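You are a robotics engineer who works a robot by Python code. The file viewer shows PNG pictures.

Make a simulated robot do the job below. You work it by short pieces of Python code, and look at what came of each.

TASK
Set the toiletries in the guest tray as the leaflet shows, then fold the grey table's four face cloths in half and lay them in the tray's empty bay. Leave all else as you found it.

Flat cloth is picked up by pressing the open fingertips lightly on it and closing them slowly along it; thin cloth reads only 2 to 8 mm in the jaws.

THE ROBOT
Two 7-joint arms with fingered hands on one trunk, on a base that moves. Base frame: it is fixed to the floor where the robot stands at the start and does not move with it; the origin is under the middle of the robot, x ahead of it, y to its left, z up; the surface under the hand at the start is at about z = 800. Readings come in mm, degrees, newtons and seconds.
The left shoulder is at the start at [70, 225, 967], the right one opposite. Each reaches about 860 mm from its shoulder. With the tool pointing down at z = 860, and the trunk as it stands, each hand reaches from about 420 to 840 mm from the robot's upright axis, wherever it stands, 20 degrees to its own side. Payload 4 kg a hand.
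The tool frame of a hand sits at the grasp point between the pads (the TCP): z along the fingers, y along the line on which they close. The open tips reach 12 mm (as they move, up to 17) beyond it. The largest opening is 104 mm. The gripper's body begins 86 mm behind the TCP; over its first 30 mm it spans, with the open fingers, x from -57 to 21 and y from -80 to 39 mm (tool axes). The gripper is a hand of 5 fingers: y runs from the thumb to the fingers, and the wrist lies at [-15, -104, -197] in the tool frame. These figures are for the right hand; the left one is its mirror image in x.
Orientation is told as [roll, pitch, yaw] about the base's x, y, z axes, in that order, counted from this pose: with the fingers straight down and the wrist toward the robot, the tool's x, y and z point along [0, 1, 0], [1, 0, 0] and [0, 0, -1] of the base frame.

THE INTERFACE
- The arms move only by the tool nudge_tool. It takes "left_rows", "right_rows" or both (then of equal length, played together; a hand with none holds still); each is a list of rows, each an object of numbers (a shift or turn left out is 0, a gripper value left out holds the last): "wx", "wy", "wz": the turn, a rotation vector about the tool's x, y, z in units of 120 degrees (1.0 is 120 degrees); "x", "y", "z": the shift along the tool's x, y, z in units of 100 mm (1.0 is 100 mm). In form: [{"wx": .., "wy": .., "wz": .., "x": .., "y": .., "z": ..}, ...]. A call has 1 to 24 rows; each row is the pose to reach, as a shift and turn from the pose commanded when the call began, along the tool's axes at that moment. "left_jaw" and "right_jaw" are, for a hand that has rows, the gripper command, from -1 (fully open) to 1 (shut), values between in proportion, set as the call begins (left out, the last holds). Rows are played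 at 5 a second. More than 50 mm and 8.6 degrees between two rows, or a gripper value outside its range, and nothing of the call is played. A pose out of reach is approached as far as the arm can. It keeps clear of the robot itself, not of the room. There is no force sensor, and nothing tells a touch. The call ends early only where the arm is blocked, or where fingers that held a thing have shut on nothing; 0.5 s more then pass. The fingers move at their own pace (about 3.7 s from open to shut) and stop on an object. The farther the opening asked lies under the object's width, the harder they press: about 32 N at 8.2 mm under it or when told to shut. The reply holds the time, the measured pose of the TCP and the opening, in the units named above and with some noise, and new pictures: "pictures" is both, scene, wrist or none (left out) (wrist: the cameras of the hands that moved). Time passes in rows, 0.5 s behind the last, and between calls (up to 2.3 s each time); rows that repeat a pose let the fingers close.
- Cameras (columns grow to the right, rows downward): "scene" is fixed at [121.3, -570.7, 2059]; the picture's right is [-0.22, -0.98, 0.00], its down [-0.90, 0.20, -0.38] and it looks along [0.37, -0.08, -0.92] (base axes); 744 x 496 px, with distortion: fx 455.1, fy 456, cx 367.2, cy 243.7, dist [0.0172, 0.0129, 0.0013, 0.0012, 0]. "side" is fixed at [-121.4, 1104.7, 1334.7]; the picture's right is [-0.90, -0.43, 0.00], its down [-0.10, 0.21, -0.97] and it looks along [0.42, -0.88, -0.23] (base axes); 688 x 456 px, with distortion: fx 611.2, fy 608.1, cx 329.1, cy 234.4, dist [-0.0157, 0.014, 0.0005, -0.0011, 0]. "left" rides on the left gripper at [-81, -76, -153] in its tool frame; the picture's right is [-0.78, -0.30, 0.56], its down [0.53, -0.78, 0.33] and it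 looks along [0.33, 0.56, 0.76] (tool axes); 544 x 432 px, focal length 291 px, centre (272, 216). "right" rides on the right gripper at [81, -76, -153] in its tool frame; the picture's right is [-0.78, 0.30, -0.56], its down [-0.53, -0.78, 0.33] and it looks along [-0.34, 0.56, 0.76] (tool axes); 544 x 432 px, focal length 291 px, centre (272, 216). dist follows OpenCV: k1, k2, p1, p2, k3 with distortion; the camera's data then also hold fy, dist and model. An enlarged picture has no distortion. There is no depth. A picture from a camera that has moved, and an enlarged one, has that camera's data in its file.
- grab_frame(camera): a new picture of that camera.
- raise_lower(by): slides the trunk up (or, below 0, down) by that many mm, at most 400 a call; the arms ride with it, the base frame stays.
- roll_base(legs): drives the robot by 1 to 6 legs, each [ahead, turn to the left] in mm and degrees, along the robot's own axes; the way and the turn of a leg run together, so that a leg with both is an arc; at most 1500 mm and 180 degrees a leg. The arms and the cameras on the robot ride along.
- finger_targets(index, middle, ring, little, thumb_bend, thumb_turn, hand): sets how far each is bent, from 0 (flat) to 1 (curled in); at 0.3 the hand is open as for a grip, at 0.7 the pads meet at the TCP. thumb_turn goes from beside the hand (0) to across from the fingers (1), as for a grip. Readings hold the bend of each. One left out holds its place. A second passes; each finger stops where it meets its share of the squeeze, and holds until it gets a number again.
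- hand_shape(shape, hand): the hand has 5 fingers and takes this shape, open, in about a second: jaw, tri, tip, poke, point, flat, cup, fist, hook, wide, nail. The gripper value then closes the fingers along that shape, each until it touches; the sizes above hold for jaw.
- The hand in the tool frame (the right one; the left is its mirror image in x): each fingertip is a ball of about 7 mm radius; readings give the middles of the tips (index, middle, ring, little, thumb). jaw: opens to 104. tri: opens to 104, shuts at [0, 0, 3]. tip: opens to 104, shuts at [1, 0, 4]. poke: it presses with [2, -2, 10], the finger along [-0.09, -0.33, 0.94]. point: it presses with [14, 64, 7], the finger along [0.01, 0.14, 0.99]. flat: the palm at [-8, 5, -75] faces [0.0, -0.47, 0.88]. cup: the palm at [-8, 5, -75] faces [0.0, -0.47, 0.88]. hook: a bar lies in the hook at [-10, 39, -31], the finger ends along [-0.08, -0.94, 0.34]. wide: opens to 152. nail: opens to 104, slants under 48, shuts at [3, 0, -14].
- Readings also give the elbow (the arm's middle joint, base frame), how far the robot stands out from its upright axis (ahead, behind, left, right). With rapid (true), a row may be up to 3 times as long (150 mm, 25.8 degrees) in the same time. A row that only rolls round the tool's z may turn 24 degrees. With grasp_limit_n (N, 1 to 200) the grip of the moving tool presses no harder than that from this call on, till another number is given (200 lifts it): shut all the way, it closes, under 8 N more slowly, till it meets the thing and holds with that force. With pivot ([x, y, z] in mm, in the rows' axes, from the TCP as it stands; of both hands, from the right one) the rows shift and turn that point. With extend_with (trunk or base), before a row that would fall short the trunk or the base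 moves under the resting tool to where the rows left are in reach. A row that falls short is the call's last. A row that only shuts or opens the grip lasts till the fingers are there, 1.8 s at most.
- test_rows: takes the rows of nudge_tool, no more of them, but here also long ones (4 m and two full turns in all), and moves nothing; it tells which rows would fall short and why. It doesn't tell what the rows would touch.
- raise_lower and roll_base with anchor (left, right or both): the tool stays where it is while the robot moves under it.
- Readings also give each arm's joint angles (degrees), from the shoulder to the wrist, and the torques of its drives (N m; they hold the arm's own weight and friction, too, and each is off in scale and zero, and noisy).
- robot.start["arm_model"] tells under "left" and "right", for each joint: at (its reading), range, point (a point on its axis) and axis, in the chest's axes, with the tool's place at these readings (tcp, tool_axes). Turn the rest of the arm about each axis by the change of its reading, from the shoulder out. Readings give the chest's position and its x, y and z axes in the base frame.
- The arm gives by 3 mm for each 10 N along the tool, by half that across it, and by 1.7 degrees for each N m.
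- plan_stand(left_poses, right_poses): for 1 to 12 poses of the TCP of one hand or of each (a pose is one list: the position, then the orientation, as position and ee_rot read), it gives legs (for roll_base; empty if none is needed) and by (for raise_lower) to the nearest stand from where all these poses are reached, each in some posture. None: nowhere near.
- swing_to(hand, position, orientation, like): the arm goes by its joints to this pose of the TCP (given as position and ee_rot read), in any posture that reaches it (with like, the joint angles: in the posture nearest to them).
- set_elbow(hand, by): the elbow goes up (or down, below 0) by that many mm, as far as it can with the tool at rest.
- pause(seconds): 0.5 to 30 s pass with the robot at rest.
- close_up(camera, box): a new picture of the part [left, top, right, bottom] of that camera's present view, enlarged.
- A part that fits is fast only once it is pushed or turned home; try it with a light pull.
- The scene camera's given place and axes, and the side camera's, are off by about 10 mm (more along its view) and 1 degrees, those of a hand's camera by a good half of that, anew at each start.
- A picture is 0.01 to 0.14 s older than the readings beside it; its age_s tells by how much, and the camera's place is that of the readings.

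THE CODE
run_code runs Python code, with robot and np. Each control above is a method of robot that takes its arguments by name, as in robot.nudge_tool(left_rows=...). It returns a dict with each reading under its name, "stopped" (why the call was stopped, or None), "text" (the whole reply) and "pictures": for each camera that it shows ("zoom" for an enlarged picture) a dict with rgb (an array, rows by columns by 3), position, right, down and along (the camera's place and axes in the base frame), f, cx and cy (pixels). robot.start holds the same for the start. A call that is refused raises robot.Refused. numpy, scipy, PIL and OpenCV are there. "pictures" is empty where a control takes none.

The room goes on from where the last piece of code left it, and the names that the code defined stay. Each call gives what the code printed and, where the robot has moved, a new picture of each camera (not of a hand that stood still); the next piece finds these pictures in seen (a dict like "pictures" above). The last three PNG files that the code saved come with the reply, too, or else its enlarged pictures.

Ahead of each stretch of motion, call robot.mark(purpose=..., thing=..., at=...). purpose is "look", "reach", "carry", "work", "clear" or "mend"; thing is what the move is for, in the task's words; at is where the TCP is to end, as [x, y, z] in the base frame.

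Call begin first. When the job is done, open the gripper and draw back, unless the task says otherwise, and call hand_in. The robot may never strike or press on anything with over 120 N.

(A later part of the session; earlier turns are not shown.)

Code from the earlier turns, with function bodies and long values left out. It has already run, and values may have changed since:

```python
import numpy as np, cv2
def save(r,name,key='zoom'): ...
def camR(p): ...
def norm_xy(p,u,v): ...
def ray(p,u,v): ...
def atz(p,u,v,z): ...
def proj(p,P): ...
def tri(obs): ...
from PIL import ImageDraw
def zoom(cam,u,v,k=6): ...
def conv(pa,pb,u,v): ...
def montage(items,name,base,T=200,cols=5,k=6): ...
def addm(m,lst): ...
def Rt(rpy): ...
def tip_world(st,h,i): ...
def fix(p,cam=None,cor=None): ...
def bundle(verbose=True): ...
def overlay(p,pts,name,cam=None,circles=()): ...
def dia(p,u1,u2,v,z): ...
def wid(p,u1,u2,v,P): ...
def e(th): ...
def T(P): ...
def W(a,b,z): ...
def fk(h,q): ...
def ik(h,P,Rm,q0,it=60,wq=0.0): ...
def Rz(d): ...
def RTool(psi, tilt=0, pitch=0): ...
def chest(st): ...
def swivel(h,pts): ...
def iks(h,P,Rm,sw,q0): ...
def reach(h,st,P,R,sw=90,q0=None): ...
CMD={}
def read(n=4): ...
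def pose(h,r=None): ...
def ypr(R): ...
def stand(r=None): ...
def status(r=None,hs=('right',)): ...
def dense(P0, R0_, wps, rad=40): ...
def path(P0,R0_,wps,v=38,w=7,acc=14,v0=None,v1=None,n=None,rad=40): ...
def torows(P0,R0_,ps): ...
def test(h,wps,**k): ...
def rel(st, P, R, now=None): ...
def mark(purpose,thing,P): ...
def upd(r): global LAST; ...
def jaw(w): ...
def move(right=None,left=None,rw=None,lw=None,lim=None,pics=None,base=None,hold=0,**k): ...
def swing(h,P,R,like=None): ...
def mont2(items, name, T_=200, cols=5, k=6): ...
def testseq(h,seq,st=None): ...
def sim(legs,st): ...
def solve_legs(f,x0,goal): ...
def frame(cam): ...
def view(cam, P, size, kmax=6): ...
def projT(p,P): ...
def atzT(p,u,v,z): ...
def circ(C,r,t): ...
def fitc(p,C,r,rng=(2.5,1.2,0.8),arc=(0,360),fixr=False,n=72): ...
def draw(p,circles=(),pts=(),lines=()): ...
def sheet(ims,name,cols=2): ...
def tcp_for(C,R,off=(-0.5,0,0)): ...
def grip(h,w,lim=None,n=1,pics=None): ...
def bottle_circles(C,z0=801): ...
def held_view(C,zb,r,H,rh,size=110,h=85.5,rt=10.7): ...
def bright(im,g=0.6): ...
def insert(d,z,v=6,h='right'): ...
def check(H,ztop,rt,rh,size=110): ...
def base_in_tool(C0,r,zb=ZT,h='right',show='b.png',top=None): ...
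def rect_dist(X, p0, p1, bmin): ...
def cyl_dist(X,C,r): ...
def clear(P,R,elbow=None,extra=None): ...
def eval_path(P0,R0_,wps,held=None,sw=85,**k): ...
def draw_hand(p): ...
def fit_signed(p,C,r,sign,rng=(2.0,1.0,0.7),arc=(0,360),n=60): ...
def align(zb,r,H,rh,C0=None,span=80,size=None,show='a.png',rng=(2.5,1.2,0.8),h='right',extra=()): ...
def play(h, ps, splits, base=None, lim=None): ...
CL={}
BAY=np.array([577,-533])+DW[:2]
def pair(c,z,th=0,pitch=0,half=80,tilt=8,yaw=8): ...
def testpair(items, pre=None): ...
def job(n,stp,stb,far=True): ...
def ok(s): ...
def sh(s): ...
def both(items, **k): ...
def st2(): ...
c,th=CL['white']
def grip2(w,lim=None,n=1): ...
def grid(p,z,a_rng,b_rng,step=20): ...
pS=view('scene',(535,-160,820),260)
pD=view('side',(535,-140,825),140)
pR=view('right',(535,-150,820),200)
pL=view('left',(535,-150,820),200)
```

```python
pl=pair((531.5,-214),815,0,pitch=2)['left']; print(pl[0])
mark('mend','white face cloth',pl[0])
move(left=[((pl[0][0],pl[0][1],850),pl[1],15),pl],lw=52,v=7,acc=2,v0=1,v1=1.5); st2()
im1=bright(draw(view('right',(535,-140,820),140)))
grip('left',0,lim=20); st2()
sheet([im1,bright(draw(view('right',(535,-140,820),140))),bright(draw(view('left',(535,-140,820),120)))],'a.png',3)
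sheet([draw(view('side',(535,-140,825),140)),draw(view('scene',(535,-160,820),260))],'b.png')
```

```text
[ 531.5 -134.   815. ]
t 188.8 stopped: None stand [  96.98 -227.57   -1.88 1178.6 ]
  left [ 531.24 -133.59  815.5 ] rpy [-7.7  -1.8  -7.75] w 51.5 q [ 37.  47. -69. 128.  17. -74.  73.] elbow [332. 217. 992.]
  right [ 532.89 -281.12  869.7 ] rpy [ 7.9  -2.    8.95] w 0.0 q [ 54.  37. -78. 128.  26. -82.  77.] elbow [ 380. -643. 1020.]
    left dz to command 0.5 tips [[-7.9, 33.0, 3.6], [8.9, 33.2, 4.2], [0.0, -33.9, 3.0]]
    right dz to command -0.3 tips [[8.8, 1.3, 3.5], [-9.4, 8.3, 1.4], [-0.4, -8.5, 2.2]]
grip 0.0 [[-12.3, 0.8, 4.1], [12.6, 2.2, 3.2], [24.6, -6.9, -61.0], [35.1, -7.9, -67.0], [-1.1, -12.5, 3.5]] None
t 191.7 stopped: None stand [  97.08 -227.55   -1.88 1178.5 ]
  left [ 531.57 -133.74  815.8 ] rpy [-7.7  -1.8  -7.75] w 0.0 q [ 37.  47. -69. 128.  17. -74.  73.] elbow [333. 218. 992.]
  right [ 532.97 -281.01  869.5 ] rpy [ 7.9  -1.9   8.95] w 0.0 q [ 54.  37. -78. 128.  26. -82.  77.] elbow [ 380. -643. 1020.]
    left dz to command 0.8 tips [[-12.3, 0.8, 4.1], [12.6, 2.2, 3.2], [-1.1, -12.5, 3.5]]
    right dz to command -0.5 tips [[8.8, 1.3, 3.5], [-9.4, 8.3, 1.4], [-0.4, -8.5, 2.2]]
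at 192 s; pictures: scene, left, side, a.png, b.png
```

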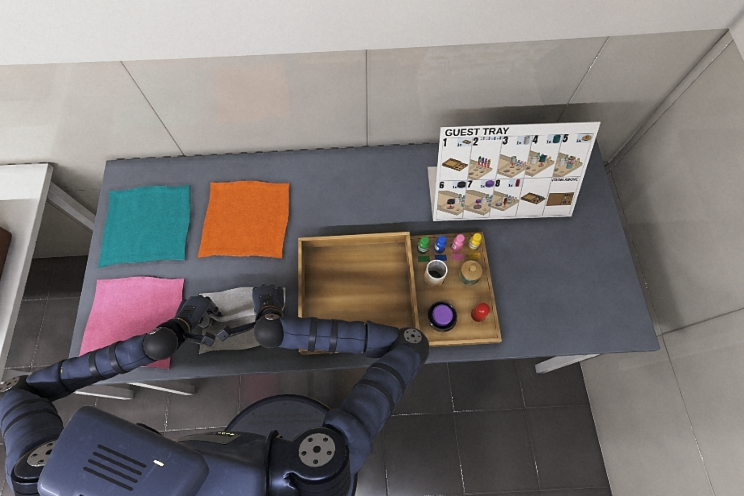

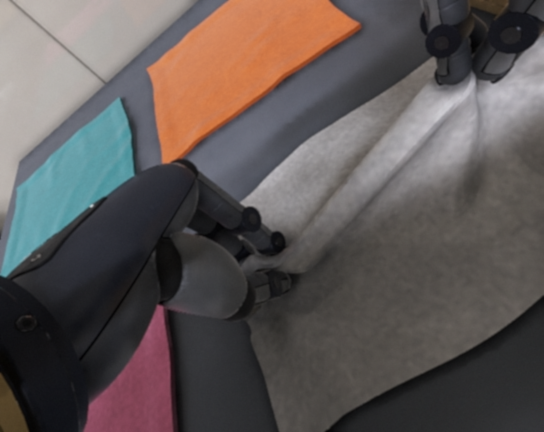

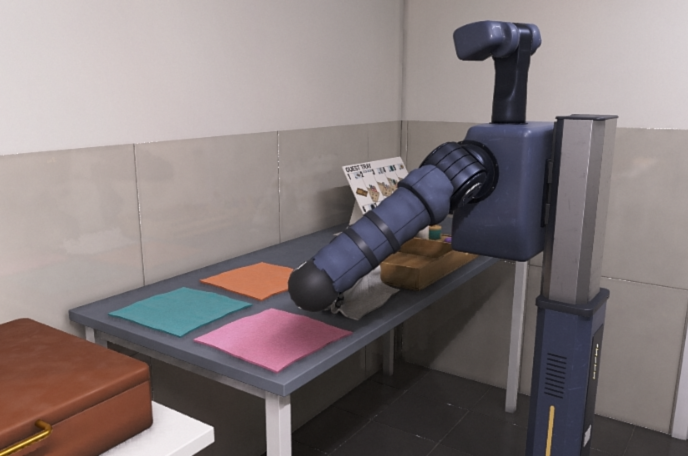

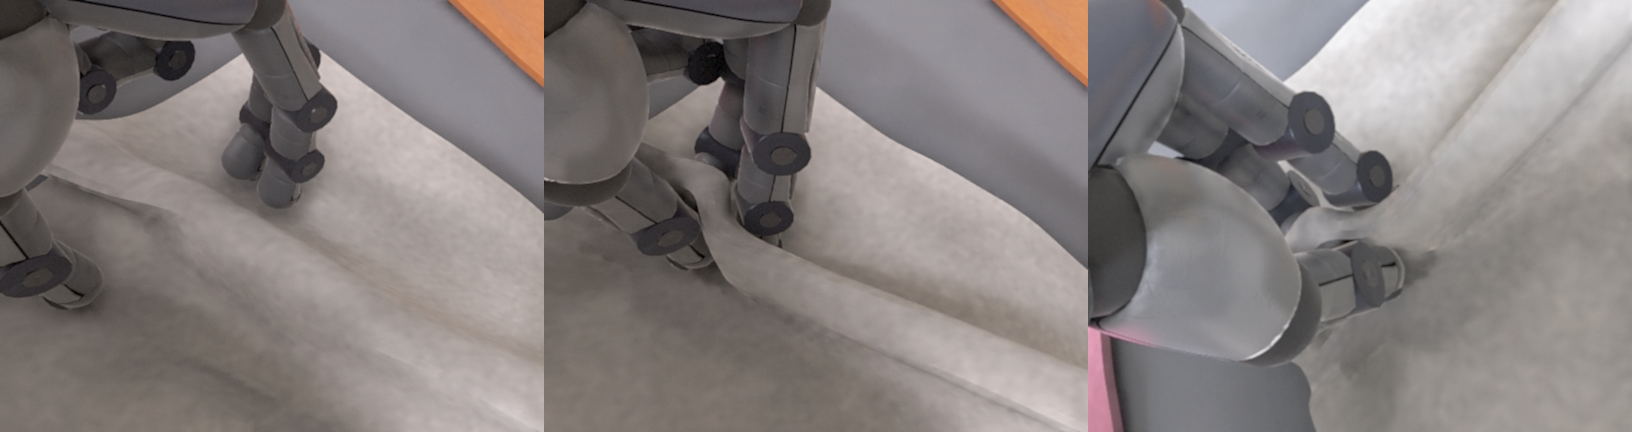

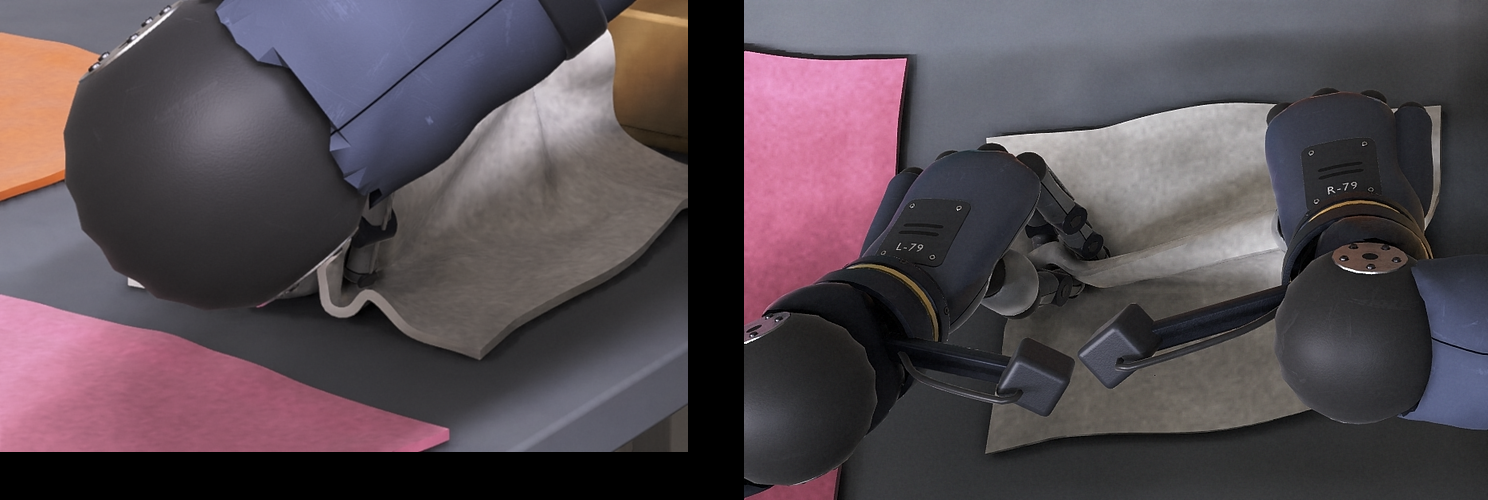

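```python
def pairz(c,z,dz=0,**k):
    pp=pair(c,z,**k); pp['left']=(pp['left'][0]+[0,0,dz],pp['left'][1]); return pp
mark('carry','white face cloth',pair((622,BAY[1]),830)['right'][0])
pp=pairz((545,-210),1008,-16,pitch=2,half=77)
r=move(right=[((532.5,-282,900),pp['right'][1],30),pp['right']],left=[((531.5,-130,875),pp['left'][1],30),pp['left']],base=dict(CMD),v=20,acc=4,v0=2,v1=3); st2()
sheet([draw(view('side',(545,-210,920),300)),draw(view('scene',(545,-210,930),380))],'a.png')
```

```text
t 194.8 stopped: None stand [  97.26 -227.42   -1.87 1179.7 ]
  left [ 545.22 -132.89  991.7 ] rpy [-7.7  -1.8  -7.75] w 0.0 q [ 58.  44. -54. 136.  46. -96.  70.] elbow [ 399.  203. 1056.]
  right [ 544.86 -286.63 1008.1 ] rpy [ 7.9  -1.9   7.95] w 0.0 q [ 69.  34. -64. 131.  48. -96.  76.] elbow [ 422. -632. 1085.]
    left dz to command -0.3 tips [[-12.3, 0.8, 4.1], [13.2, 0.9, 3.0], [-1.0, -11.5, 4.1]]
    right dz to command 0.1 tips [[8.8, 1.3, 3.5], [-9.4, 8.3, 1.4], [-0.4, -8.5, 2.2]]
at 195 s; pictures: scene, right, left, side, a.png
```

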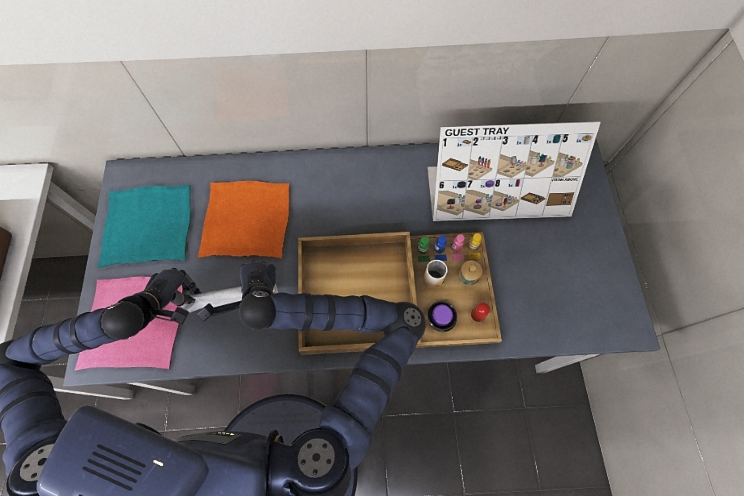

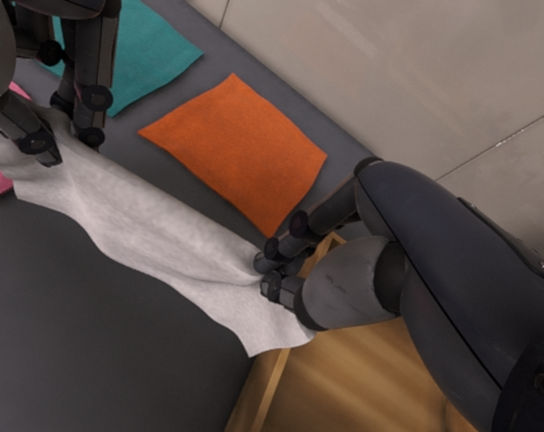

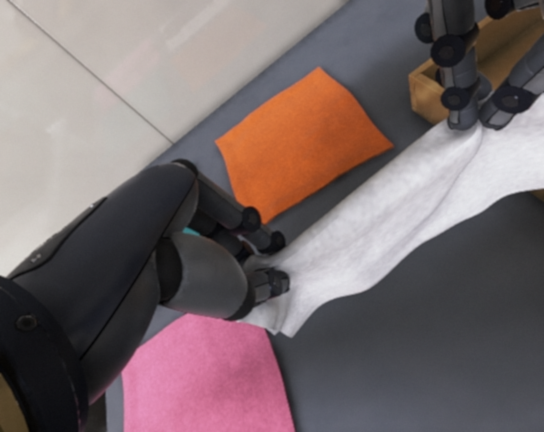

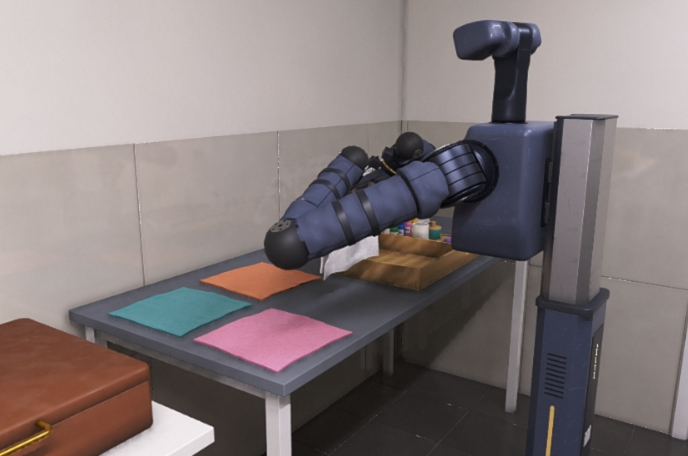

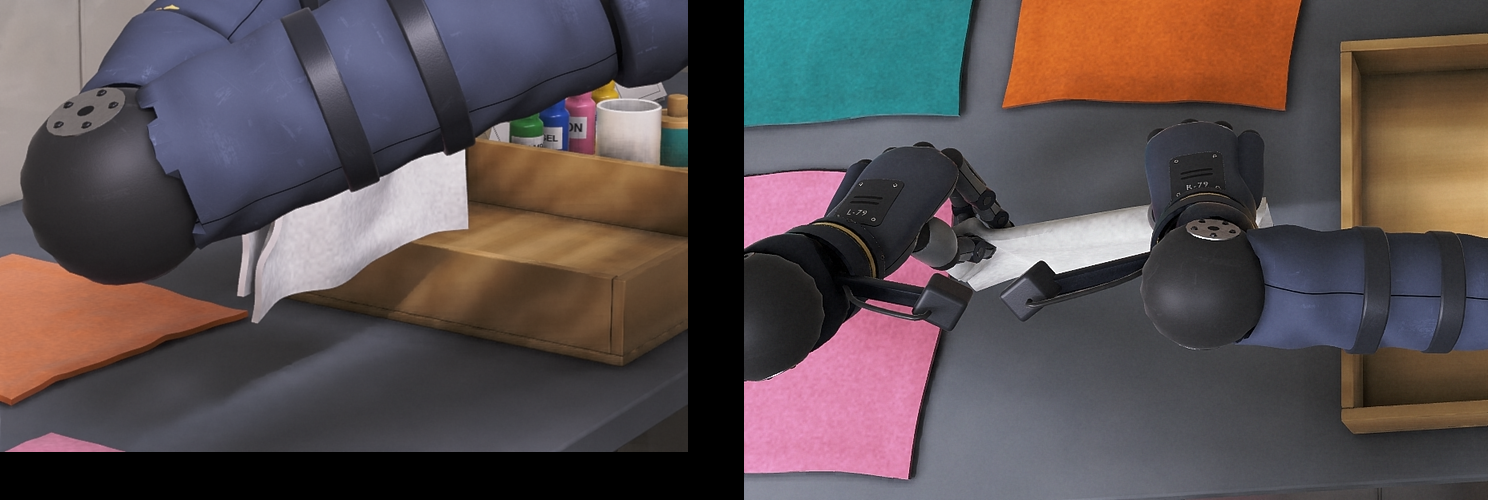

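```python
pD=view('side',(545,-210,920),300); pR=frame('right'); pL=frame('left')
def triT(obs):
    X,e_=tri([(fix(p),u,v) for p,u,v in obs]); return T(X),e_
print('near left',triT([(pD,255,322),(pR,16,194),(pL,291,337)]))
print('near right',triT([(pD,468,228),(pR,249,356)]))
print('far left',triT([(pD,244,295),(pL,277,334)]))
pB=view('scene',(577,-533,830),420)
for n,(z,aa,bb) in dict(rim=(862.8,(427,726.6),(-383.7,-682.5))).items():
    L=[[(aa[0],bb[0],z),(aa[1],bb[0],z),(aa[1],bb[1],z),(aa[0],bb[1],z),(aa[0],bb[0],z)]]
    L.append([(x[0],x[1],807) for x in L[0]])
draw(pB,lines=L).save('a.png')
```

```text
near left (array([531.88, -89.75, 887.05]), [0.4, 1.6, 1.8])
near right (array([ 521.44, -331.67,  894.74]), [1.0, 1.0])
far left (array([536.14, -85.58, 904.32]), [1.4, 1.4])
at 196 s; pictures: a.png
```

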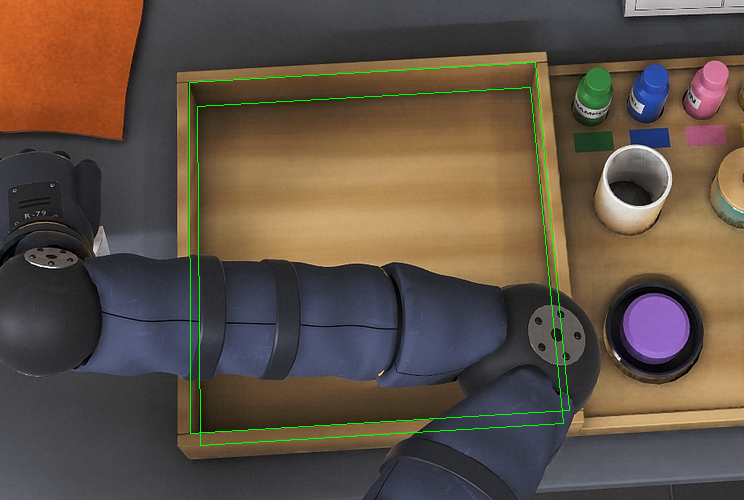

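```python
BC=-532.6
def lay_pair(a_e,zf,Lr,Ll,phi,pitch,half,drag=0,up=0,b=None):
    pp=pair((0,BC if b is None else b),0,pitch=pitch,half=half); out={}
    for h,L in (('right',Lr),('left',Ll)):
        out[h]=(np.array([a_e-drag-L*np.sin(np.radians(phi)),pp[h][0][1],zf+up+L*np.cos(np.radians(phi))]),pp[h][1])
    return out
hov=lay_pair(706,808,113,97,0,16,77,up=30)
top=lay_pair(690,808,113,97,0,14,77,up=86)
print(testpair([(None,top),(None,hov),(None,lay_pair(706,808,113,97,77,16,77))]))
both([(top,35),(hov,)],base=dict(CMD),v=24,acc=4,v0=2,v1=2); st2()
sheet([draw(view('side',(690,-533,880),300)),draw(view('scene',(650,-533,870),380))],'a.png')
```

```text
every row is in reach
t 200.5 stopped: None stand [  97.32 -227.81   -1.87 1179.  ]
  left [ 706.78 -454.93  934.  ] rpy [ -5.8  -15.6   -8.05] w 0.0 q [ 77. -11. -89.  66.  26. -70.  83.] elbow [ 484.  -98. 1108.]
  right [ 706.36 -609.5   950.3 ] rpy [  5.8  -15.8    8.15] w 0.0 q [ 53.  69. -55.  96.  68. -39.  19.] elbow [ 263. -760. 1107.]
    left dz to command -1.0 tips [[-13.6, 2.5, 4.3], [13.2, 0.9, 3.0], [-2.4, -11.5, 4.1]]
    right dz to command -0.7 tips [[8.8, 1.3, 3.5], [-9.5, 9.3, 2.4], [-1.2, -8.1, 3.5]]
at 201 s; pictures: scene, right, left, side, a.png
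```

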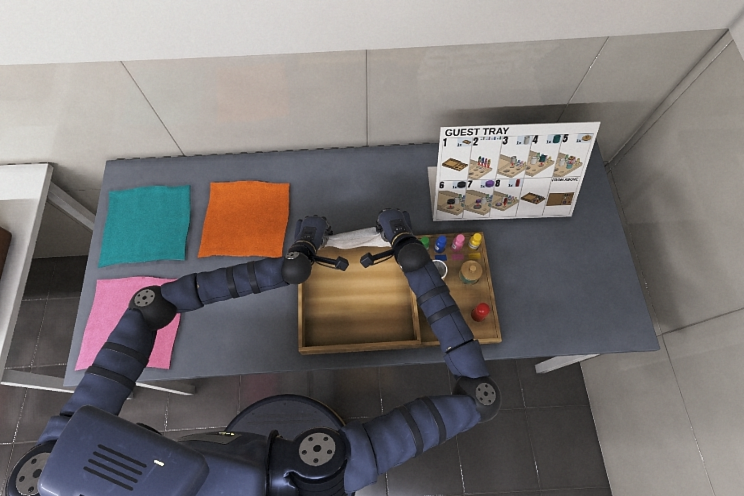

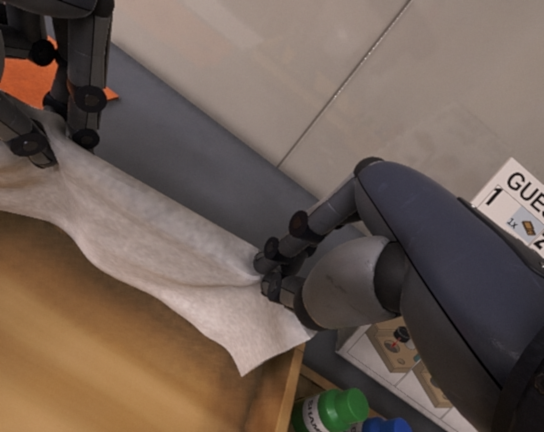

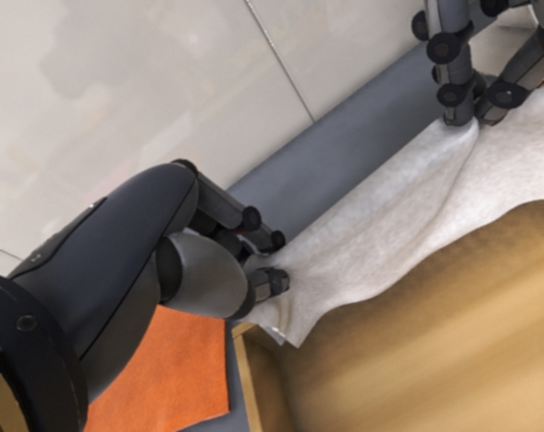

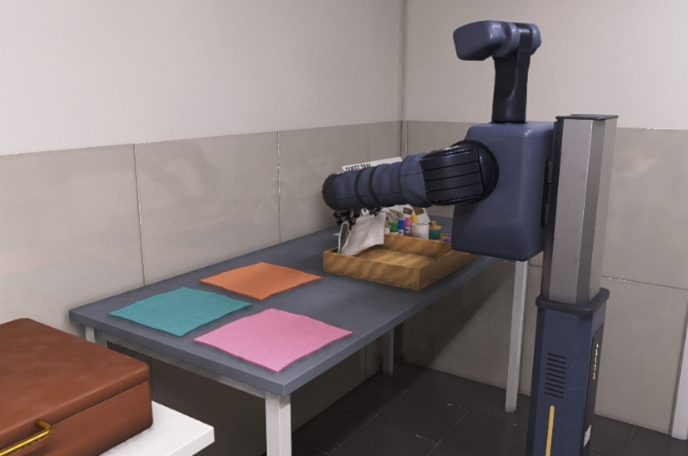

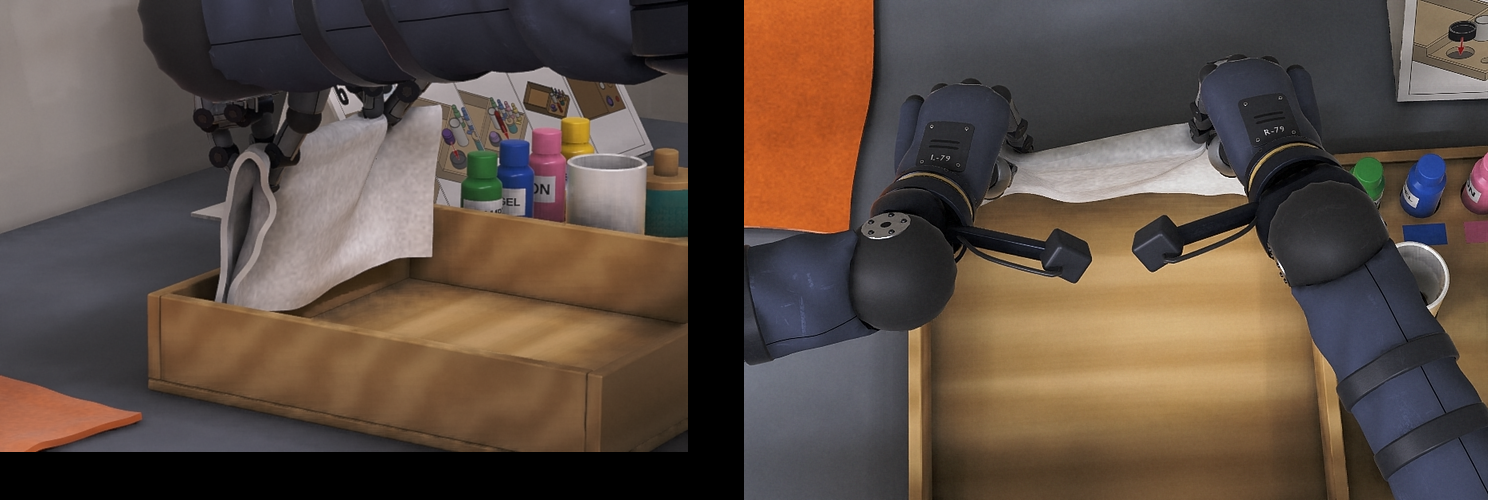

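```python
def lay_items(a_e,zf,Lr,Ll,pitch,half,zend=23,b=None,sgn=1,p1=None):
    D_=np.array([0,7,20,45,70,82])/82; X_=np.array([0,14,34,64,87,97])/97; items=[]
    for i,(dd,xx) in enumerate(zip(D_,X_)):
        pp=pair((0,BC if b is None else b),0,pitch=pitch if p1 is None else pitch+(p1-pitch)*dd,half=half); o={}
        for h,L in (('right',Lr),('left',Ll)):
            o[h]=(np.array([a_e-sgn*xx*(L-zend+15),pp[h][0][1],zf+L-dd*(L-zend)]),pp[h][1])
        items.append((o,12))
    return items
it=lay_items(713,808,113,97,16,77); it[0]=(it[0][0],6)
for o,_ in it: print(o['left'][0],o['right'][0])
both(it,base=dict(CMD),v=12,acc=3,v0=3,v1=2); st2()
sheet([draw(view('side',(640,-533,850),260)),draw(view('scene',(630,-533,830),380))],'a.png')
```

```text
[ 713.  -455.6  905. ] [ 713.  -609.6  921. ]
[ 700.15 -455.6   898.68] [ 697.85 -609.6   913.32]
[ 681.8  -455.6   886.95] [ 676.2  -609.6   899.05]
[ 654.28 -455.6   864.39] [ 643.72 -609.6   871.61]
[ 633.18 -455.6   841.83] [ 618.82 -609.6   844.17]
[ 624.  -455.6  831. ] [ 608.  -609.6  831. ]
t 204.5 stopped: None stand [  97.23 -227.83   -1.87 1178.9 ]
  left [ 624.83 -455.29  830.8 ] rpy [ -5.7  -15.7   -8.05] w 0.0 q [ 61. -10. -92.  75.   9. -75.  91.] elbow [ 453.  -92. 1023.]
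  right [ 608.59 -609.25  830.8 ] rpy [  5.8  -15.8    8.55] w 0.0 q [ 28.  78. -56. 107.  39. -18.  45.] elbow [ 198. -776. 1112.]
    left dz to command -0.2 tips [[-13.6, 2.5, 4.3], [13.2, 0.9, 3.0], [-2.4, -11.5, 4.1]]
    right dz to command -0.2 tips [[8.8, 1.3, 3.5], [-9.5, 9.3, 2.4], [-1.2, -8.1, 3.5]]
at 204 s; pictures: scene, right, left, side, a.png
```

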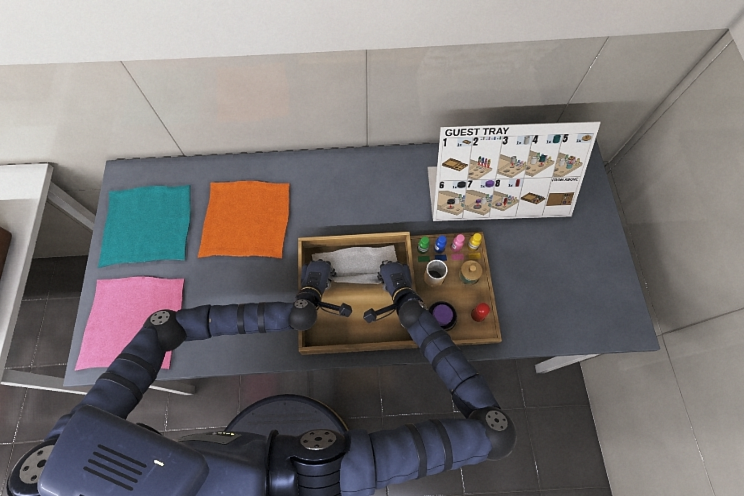

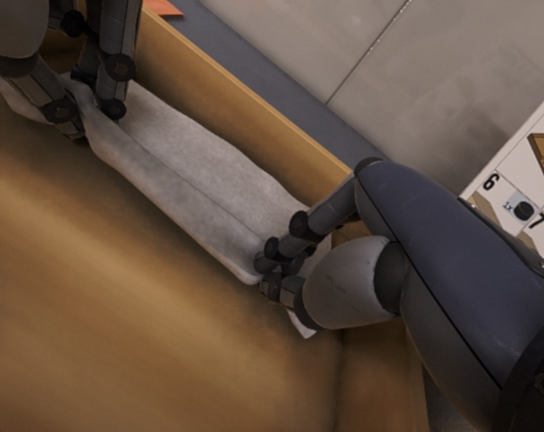

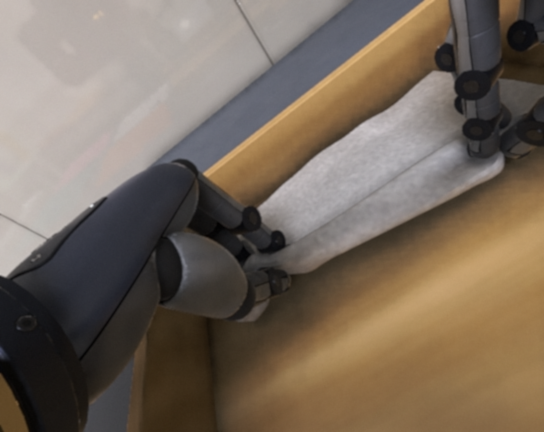

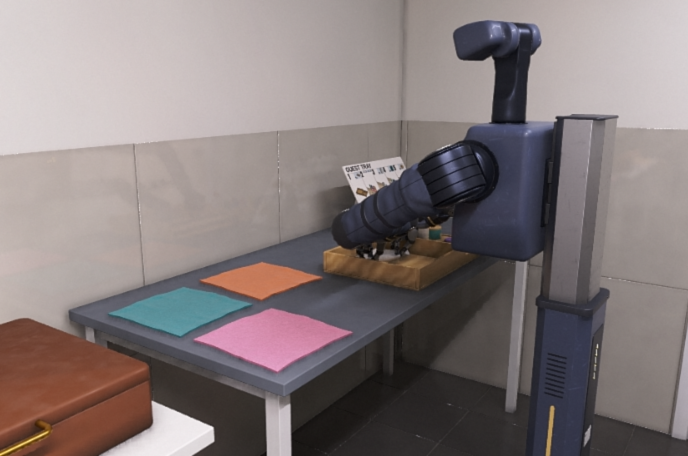

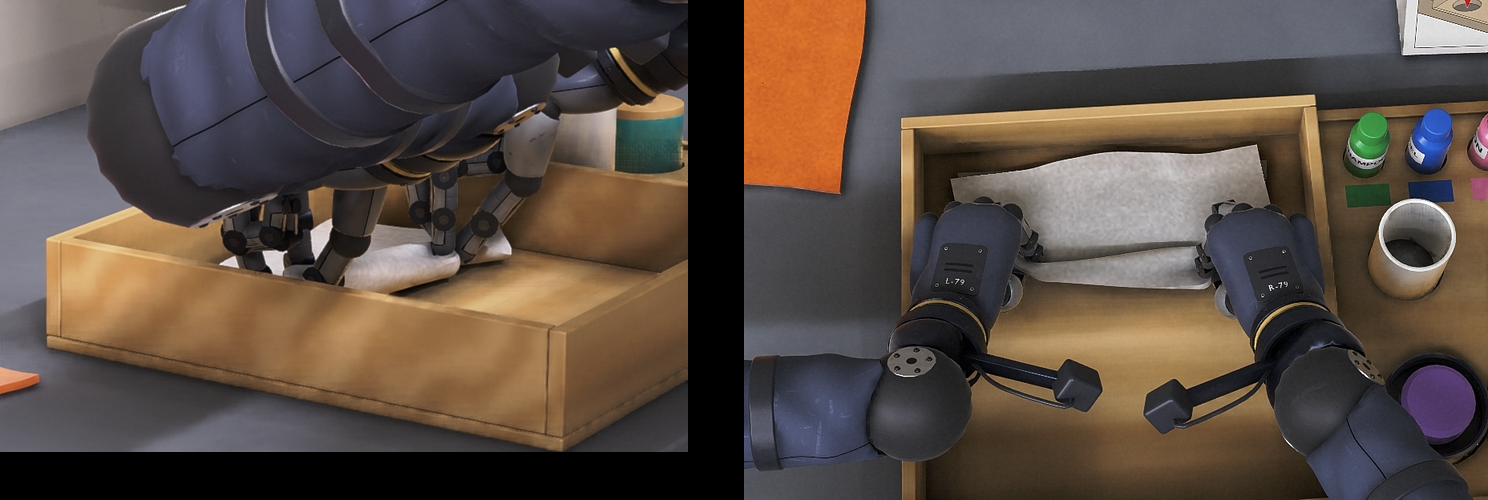

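```python
def shift(pp,d): return {h:(pp[h][0]+np.array(d,float),pp[h][1]) for h in pp}
both([(shift(dict(CMD),(-10,0,0)),)],base=dict(CMD),v=5,acc=3,v0=3,v1=2)
mark('clear','white face cloth',CMD['right'][0]+[-35,0,90])
grip2(38); st2()
sheet([draw(view('side',(620,-533,840),200)),draw(view('scene',(630,-533,830),340))],'a.png')
```

```text
grip 39.4 39.1 None
t 206.7 stopped: None stand [  97.13 -227.85   -1.88 1178.9 ]
  left [ 615.08 -455.19  830.6 ] rpy [ -5.7  -15.6   -8.05] w 39.4 q [ 61. -10. -93.  77.   8. -77.  92.] elbow [ 452.  -90. 1020.]
  right [ 598.54 -609.19  830.7 ] rpy [  5.8  -15.8    8.65] w 39.1 q [ 26.  80. -55. 108.  36. -18.  49.] elbow [ 191. -778. 1118.]
    left dz to command -0.4 tips [[-8.0, 25.4, 3.5], [7.9, 25.1, 4.8], [-0.1, -26.7, 3.2]]
    right dz to command -0.3 tips [[9.1, 25.6, 4.6], [-9.1, 26.5, 4.1], [-0.2, -27.0, 3.0]]
at 207 s; pictures: scene, right, left, side, a.png
```

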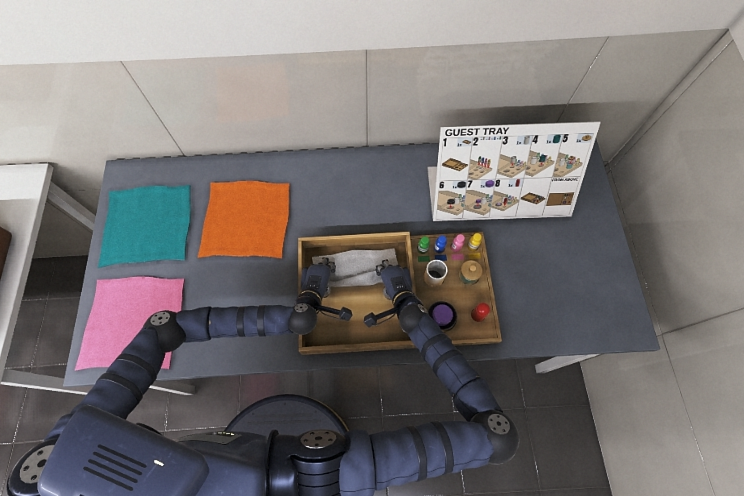

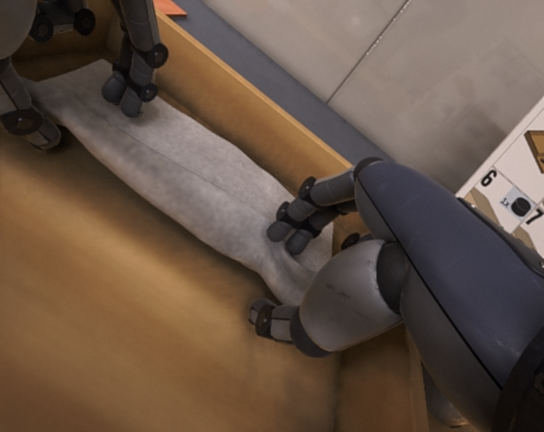

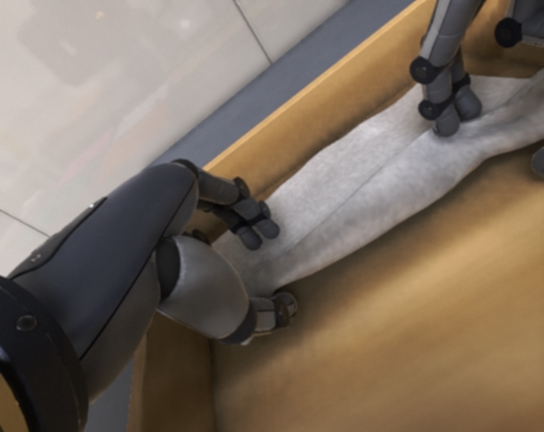

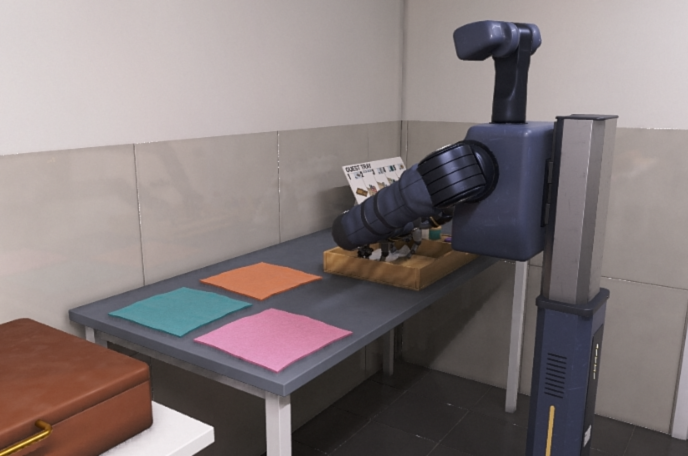

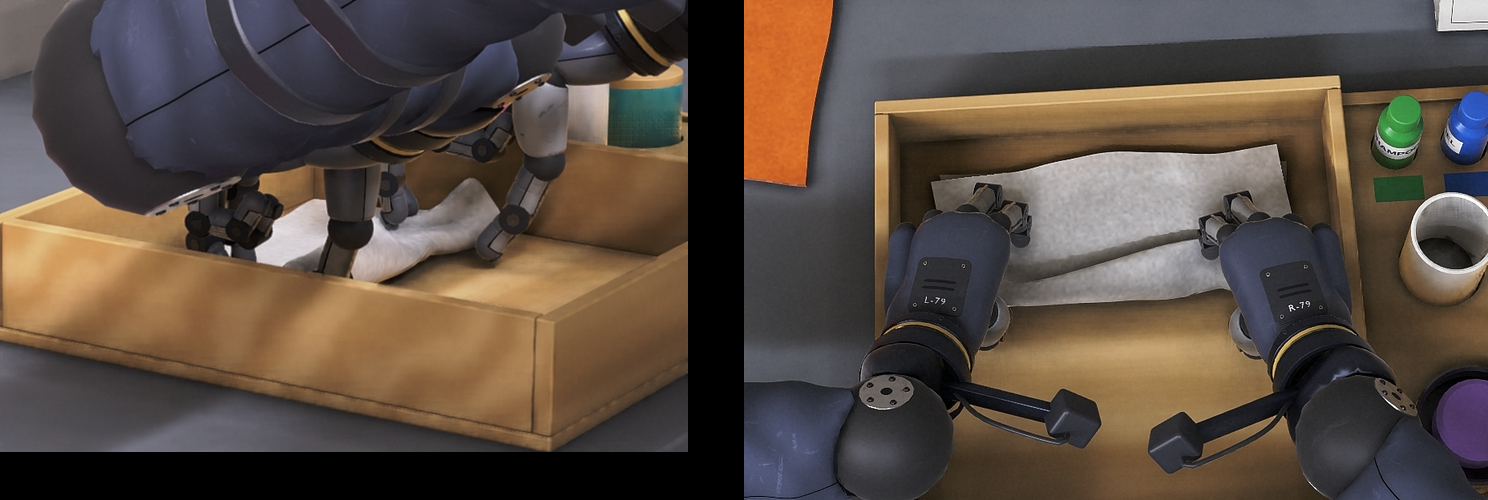

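```python
cur=dict(CMD)
up_=pair((560,BC),935,pitch=4,half=80)
both([(shift(cur,(-42,0,-1)),14),(up_,)],base=cur,v=16,acc=3,v0=3,v1=6,lw=72,rw=72) if False else None
both([(shift(cur,(-42,0,-1)),14),(up_,)],base=cur,v=16,acc=3,v0=3,v1=6); st2()
pS=view('scene',(630,-533,820),300)
sheet([draw(view('side',(620,-533,830),200)),grid(pS,815,(560,720),(-680,-380))],'a.png')
sheet([bright(draw(frame('right')),.8),bright(draw(frame('left')),.8)],'b.png')
```

```text
t 209.7 stopped: None stand [  97.36 -228.01   -1.88 1178.2 ]
  left [ 561.16 -452.2   934.8 ] rpy [-7.3  -3.9  -7.75] w 39.4 q [ 76.  -9. -87.  90.  35. -89.  93.] elbow [ 484.  -89. 1100.]
  right [ 560.81 -612.74  935.1 ] rpy [ 7.7  -4.1   7.95] w 38.9 q [ 29.  91. -40. 118.  76. -39.  25.] elbow [ 167. -785. 1177.]
    left dz to command -0.2 tips [[-8.0, 25.4, 3.5], [7.9, 25.1, 4.8], [-0.1, -26.7, 3.2]]
    right dz to command 0.1 tips [[9.1, 25.6, 4.6], [-9.1, 26.5, 4.1], [-0.2, -27.0, 3.0]]
at 210 s; pictures: scene, right, left, side, a.png, b.png
```

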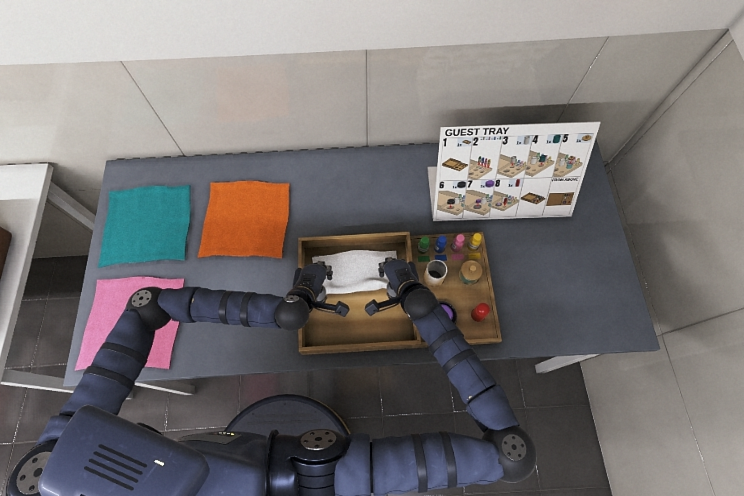

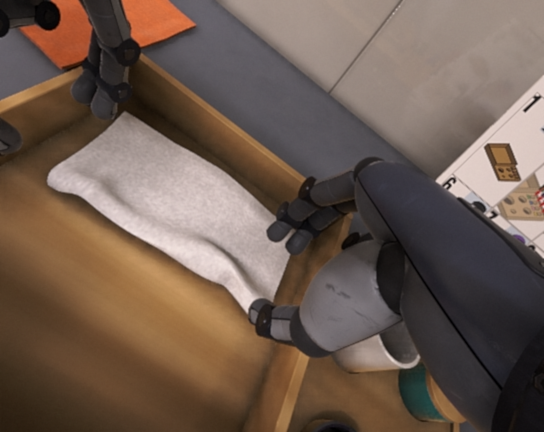

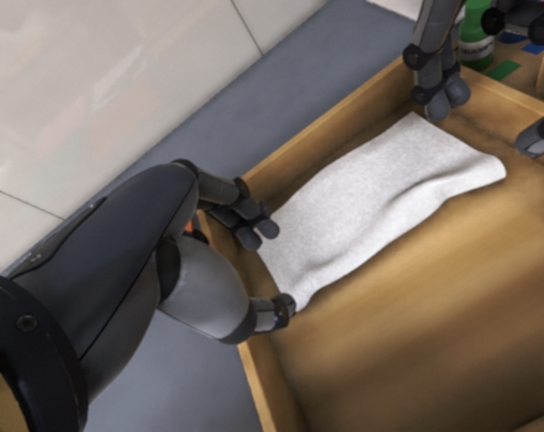

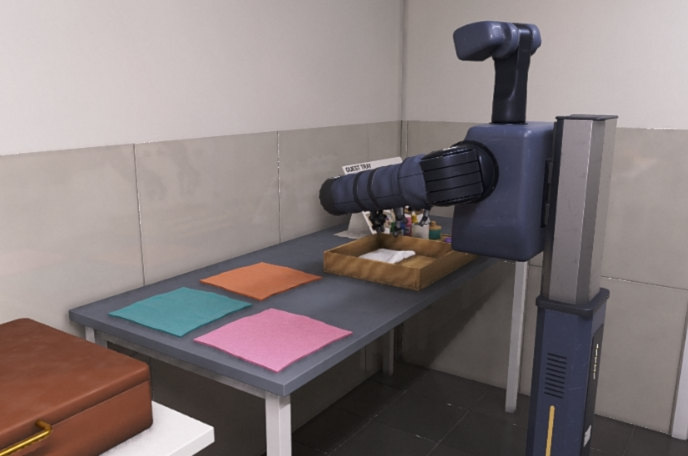

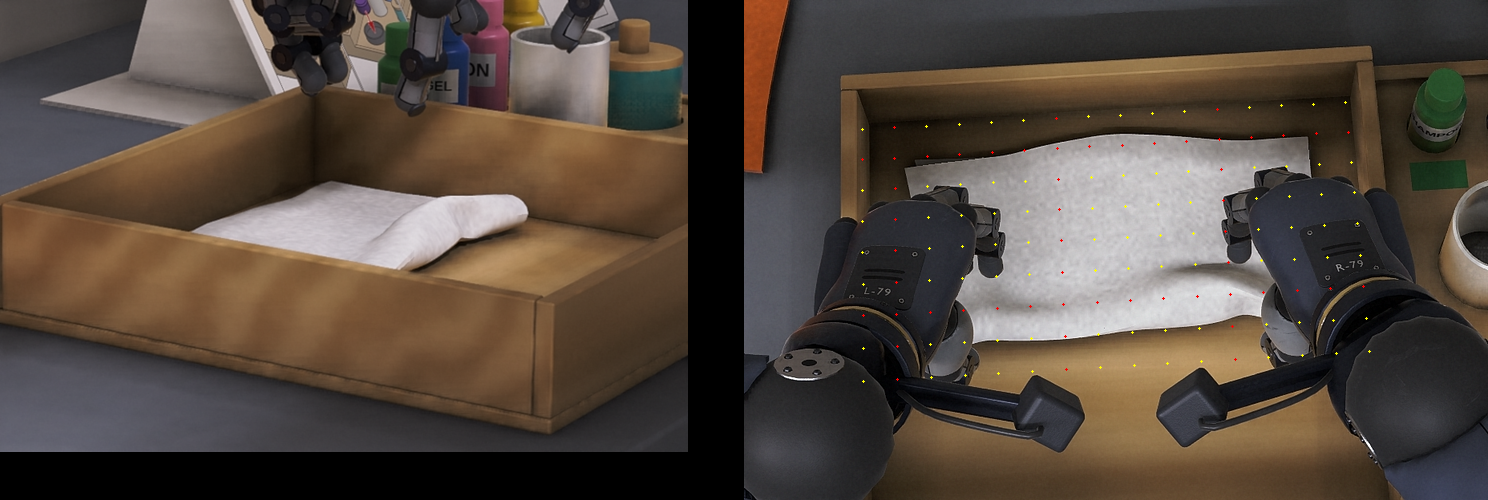

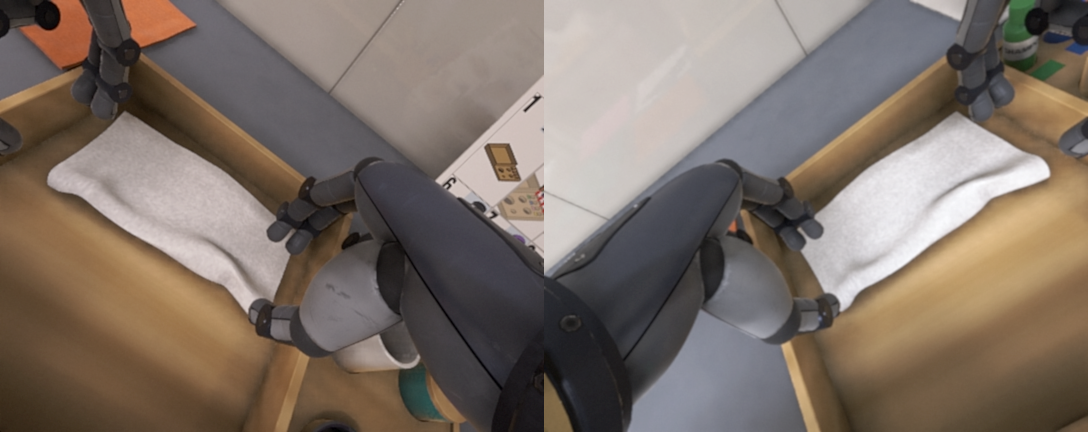

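```python
c,th=CL['orange']
items=[(pair((700,-330),935,th/2,pitch=2),80),(pair(c,880,th,pitch=2),35),(pair(c,813.3,th,pitch=2),)]
t=testpair([(None,i[0]) for i in items]+[(None,pair(c,1000,th,pitch=2))]); print(t)
if 'every row' in t:
    mark('reach','orange face cloth',items[-1][0]['right'][0])
    both(items,lw=76,rw=76,v=32,acc=4,v0=8,v1=1.0); st2()
    sheet([draw(view('side',(c[0],c[1],830),200)),draw(view('scene',(c[0],c[1],830),380))],'a.png')
```

```text
every row is in reach
t 214.5 stopped: None stand [  96.06 -227.52   -1.87 1179.4 ]
  left [ 838.61 -122.58  814.8 ] rpy [ -7.7   -1.9  -12.35] w 74.5 q [ 69.  21. -81.  51.  64. -40.  27.] elbow [ 472.   86. 1069.]
  right [ 825.32 -280.3   814.5 ] rpy [ 7.4  -1.8   4.25] w 75.2 q [ 60.   6. -58.  49.  34. -52.  36.] elbow [ 449. -482. 1022.]
    left dz to command 1.5 tips [[-8.2, 44.9, 3.6], [8.4, 45.7, 4.2], [-0.1, -45.3, 2.9]]
    right dz to command 1.2 tips [[8.9, 44.0, 3.8], [-8.7, 45.0, 3.9], [-0.1, -45.7, 2.3]]
at 215 s; pictures: scene, right, left, side, a.png
```

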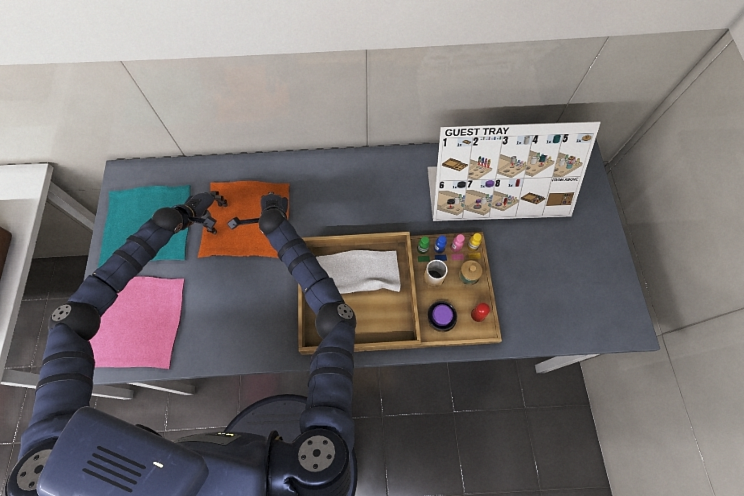

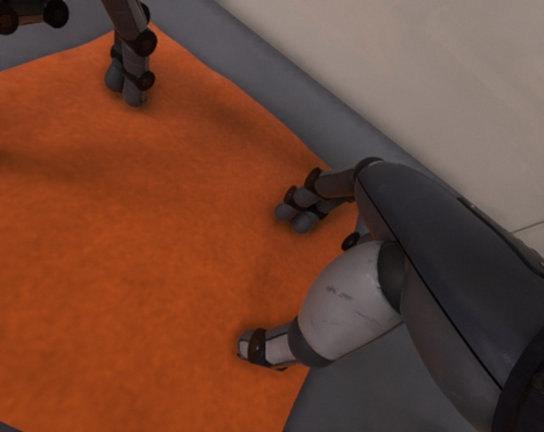

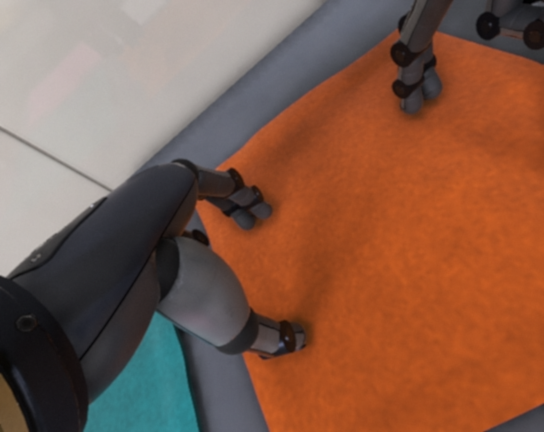

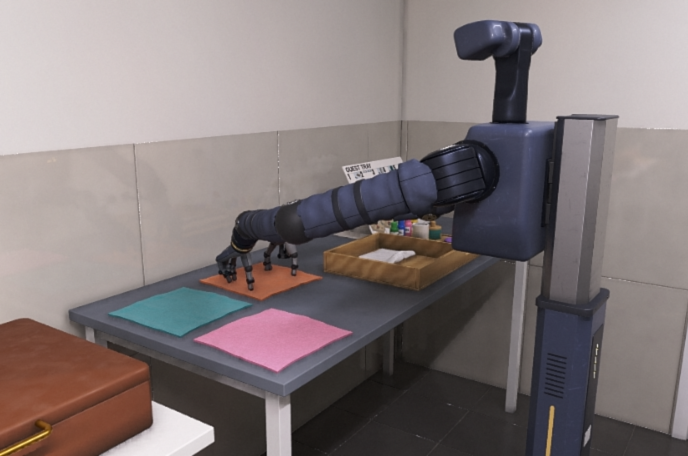

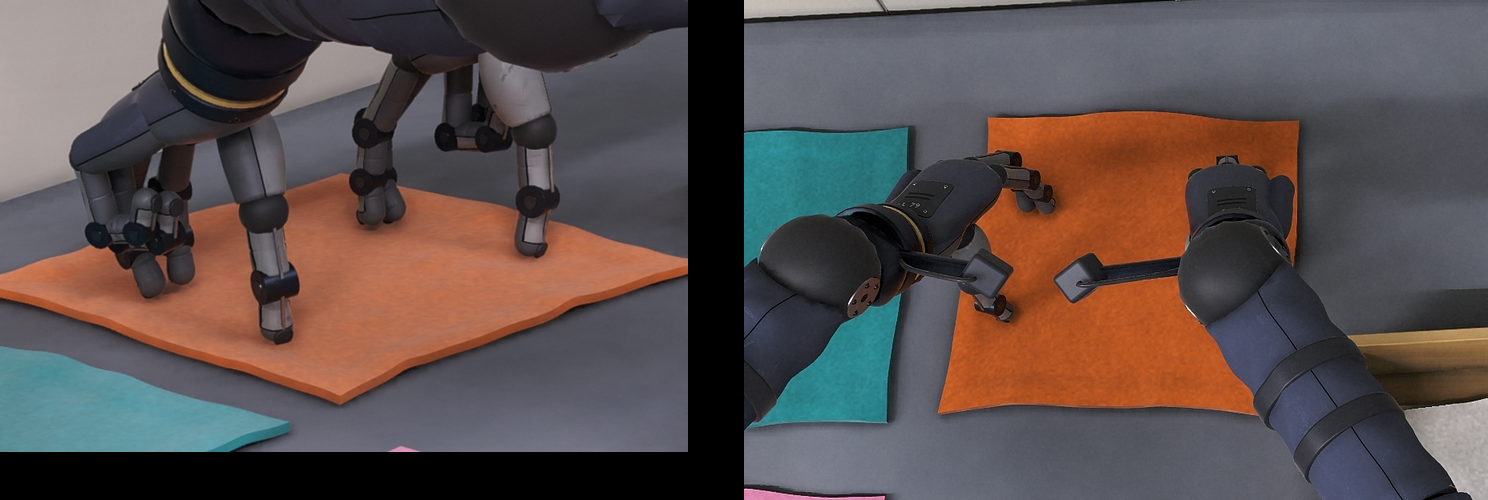

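```python
mark('work','orange face cloth',CMD['right'][0])
both([(pair(c,812.7,th,pitch=1.0),)],base=dict(CMD),n=1); st2()
grip2(0,lim=20,n=2); st2()
sheet([draw(view('side',(c[0],c[1],830),170)),draw(view('scene',(c[0],c[1],830),380))],'a.png')
sheet([bright(draw(view('right',(c[0],c[1]+70,820),130))),bright(draw(view('left',(c[0],c[1]-70,820),130)))],'b.png')
```

```text
t 215.0 stopped: None stand [  96.06 -227.52   -1.87 1179.2 ]
  left [ 838.26 -122.33  814.4 ] rpy [ -7.8   -0.9  -12.35] w 74.3 q [ 69.  20. -80.  50.  65. -41.  26.] elbow [ 474.   83. 1070.]
  right [ 825.21 -280.21  814.  ] rpy [ 7.6  -0.9   4.25] w 75.4 q [ 60.   6. -57.  48.  35. -53.  35.] elbow [ 451. -478. 1024.]
    left dz to command 1.7 tips [[-8.2, 44.9, 3.6], [8.4, 46.0, 3.8], [-0.1, -45.3, 2.9]]
    right dz to command 1.3 tips [[8.9, 44.0, 3.8], [-8.7, 45.0, 3.9], [-0.1, -45.7, 2.3]]
grip 15.3 11.5 None
t 218.9 stopped: None stand [  96.08 -227.61   -1.86 1179.2 ]
  left [ 837.37 -124.3   813.1 ] rpy [ -7.9   -0.9  -12.45] w 15.3 q [ 69.  20. -80.  50.  65. -41.  26.] elbow [ 474.   82. 1069.]
  right [ 824.2  -279.67  812.7 ] rpy [ 7.6  -1.1   4.35] w 11.5 q [ 60.   6. -57.  48.  35. -52.  35.] elbow [ 450. -480. 1023.]
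    left dz to command 0.4 tips [[-6.0, -0.3, 2.5], [9.3, 18.8, 0.8], [-0.5, -13.3, 0.7]]
    right dz to command 0.0 tips [[8.8, -4.2, 1.6], [-8.6, 21.5, 2.2], [-1.7, -4.0, -2.3]]
at 220 s; pictures: scene, right, left, side, a.png, b.png
```

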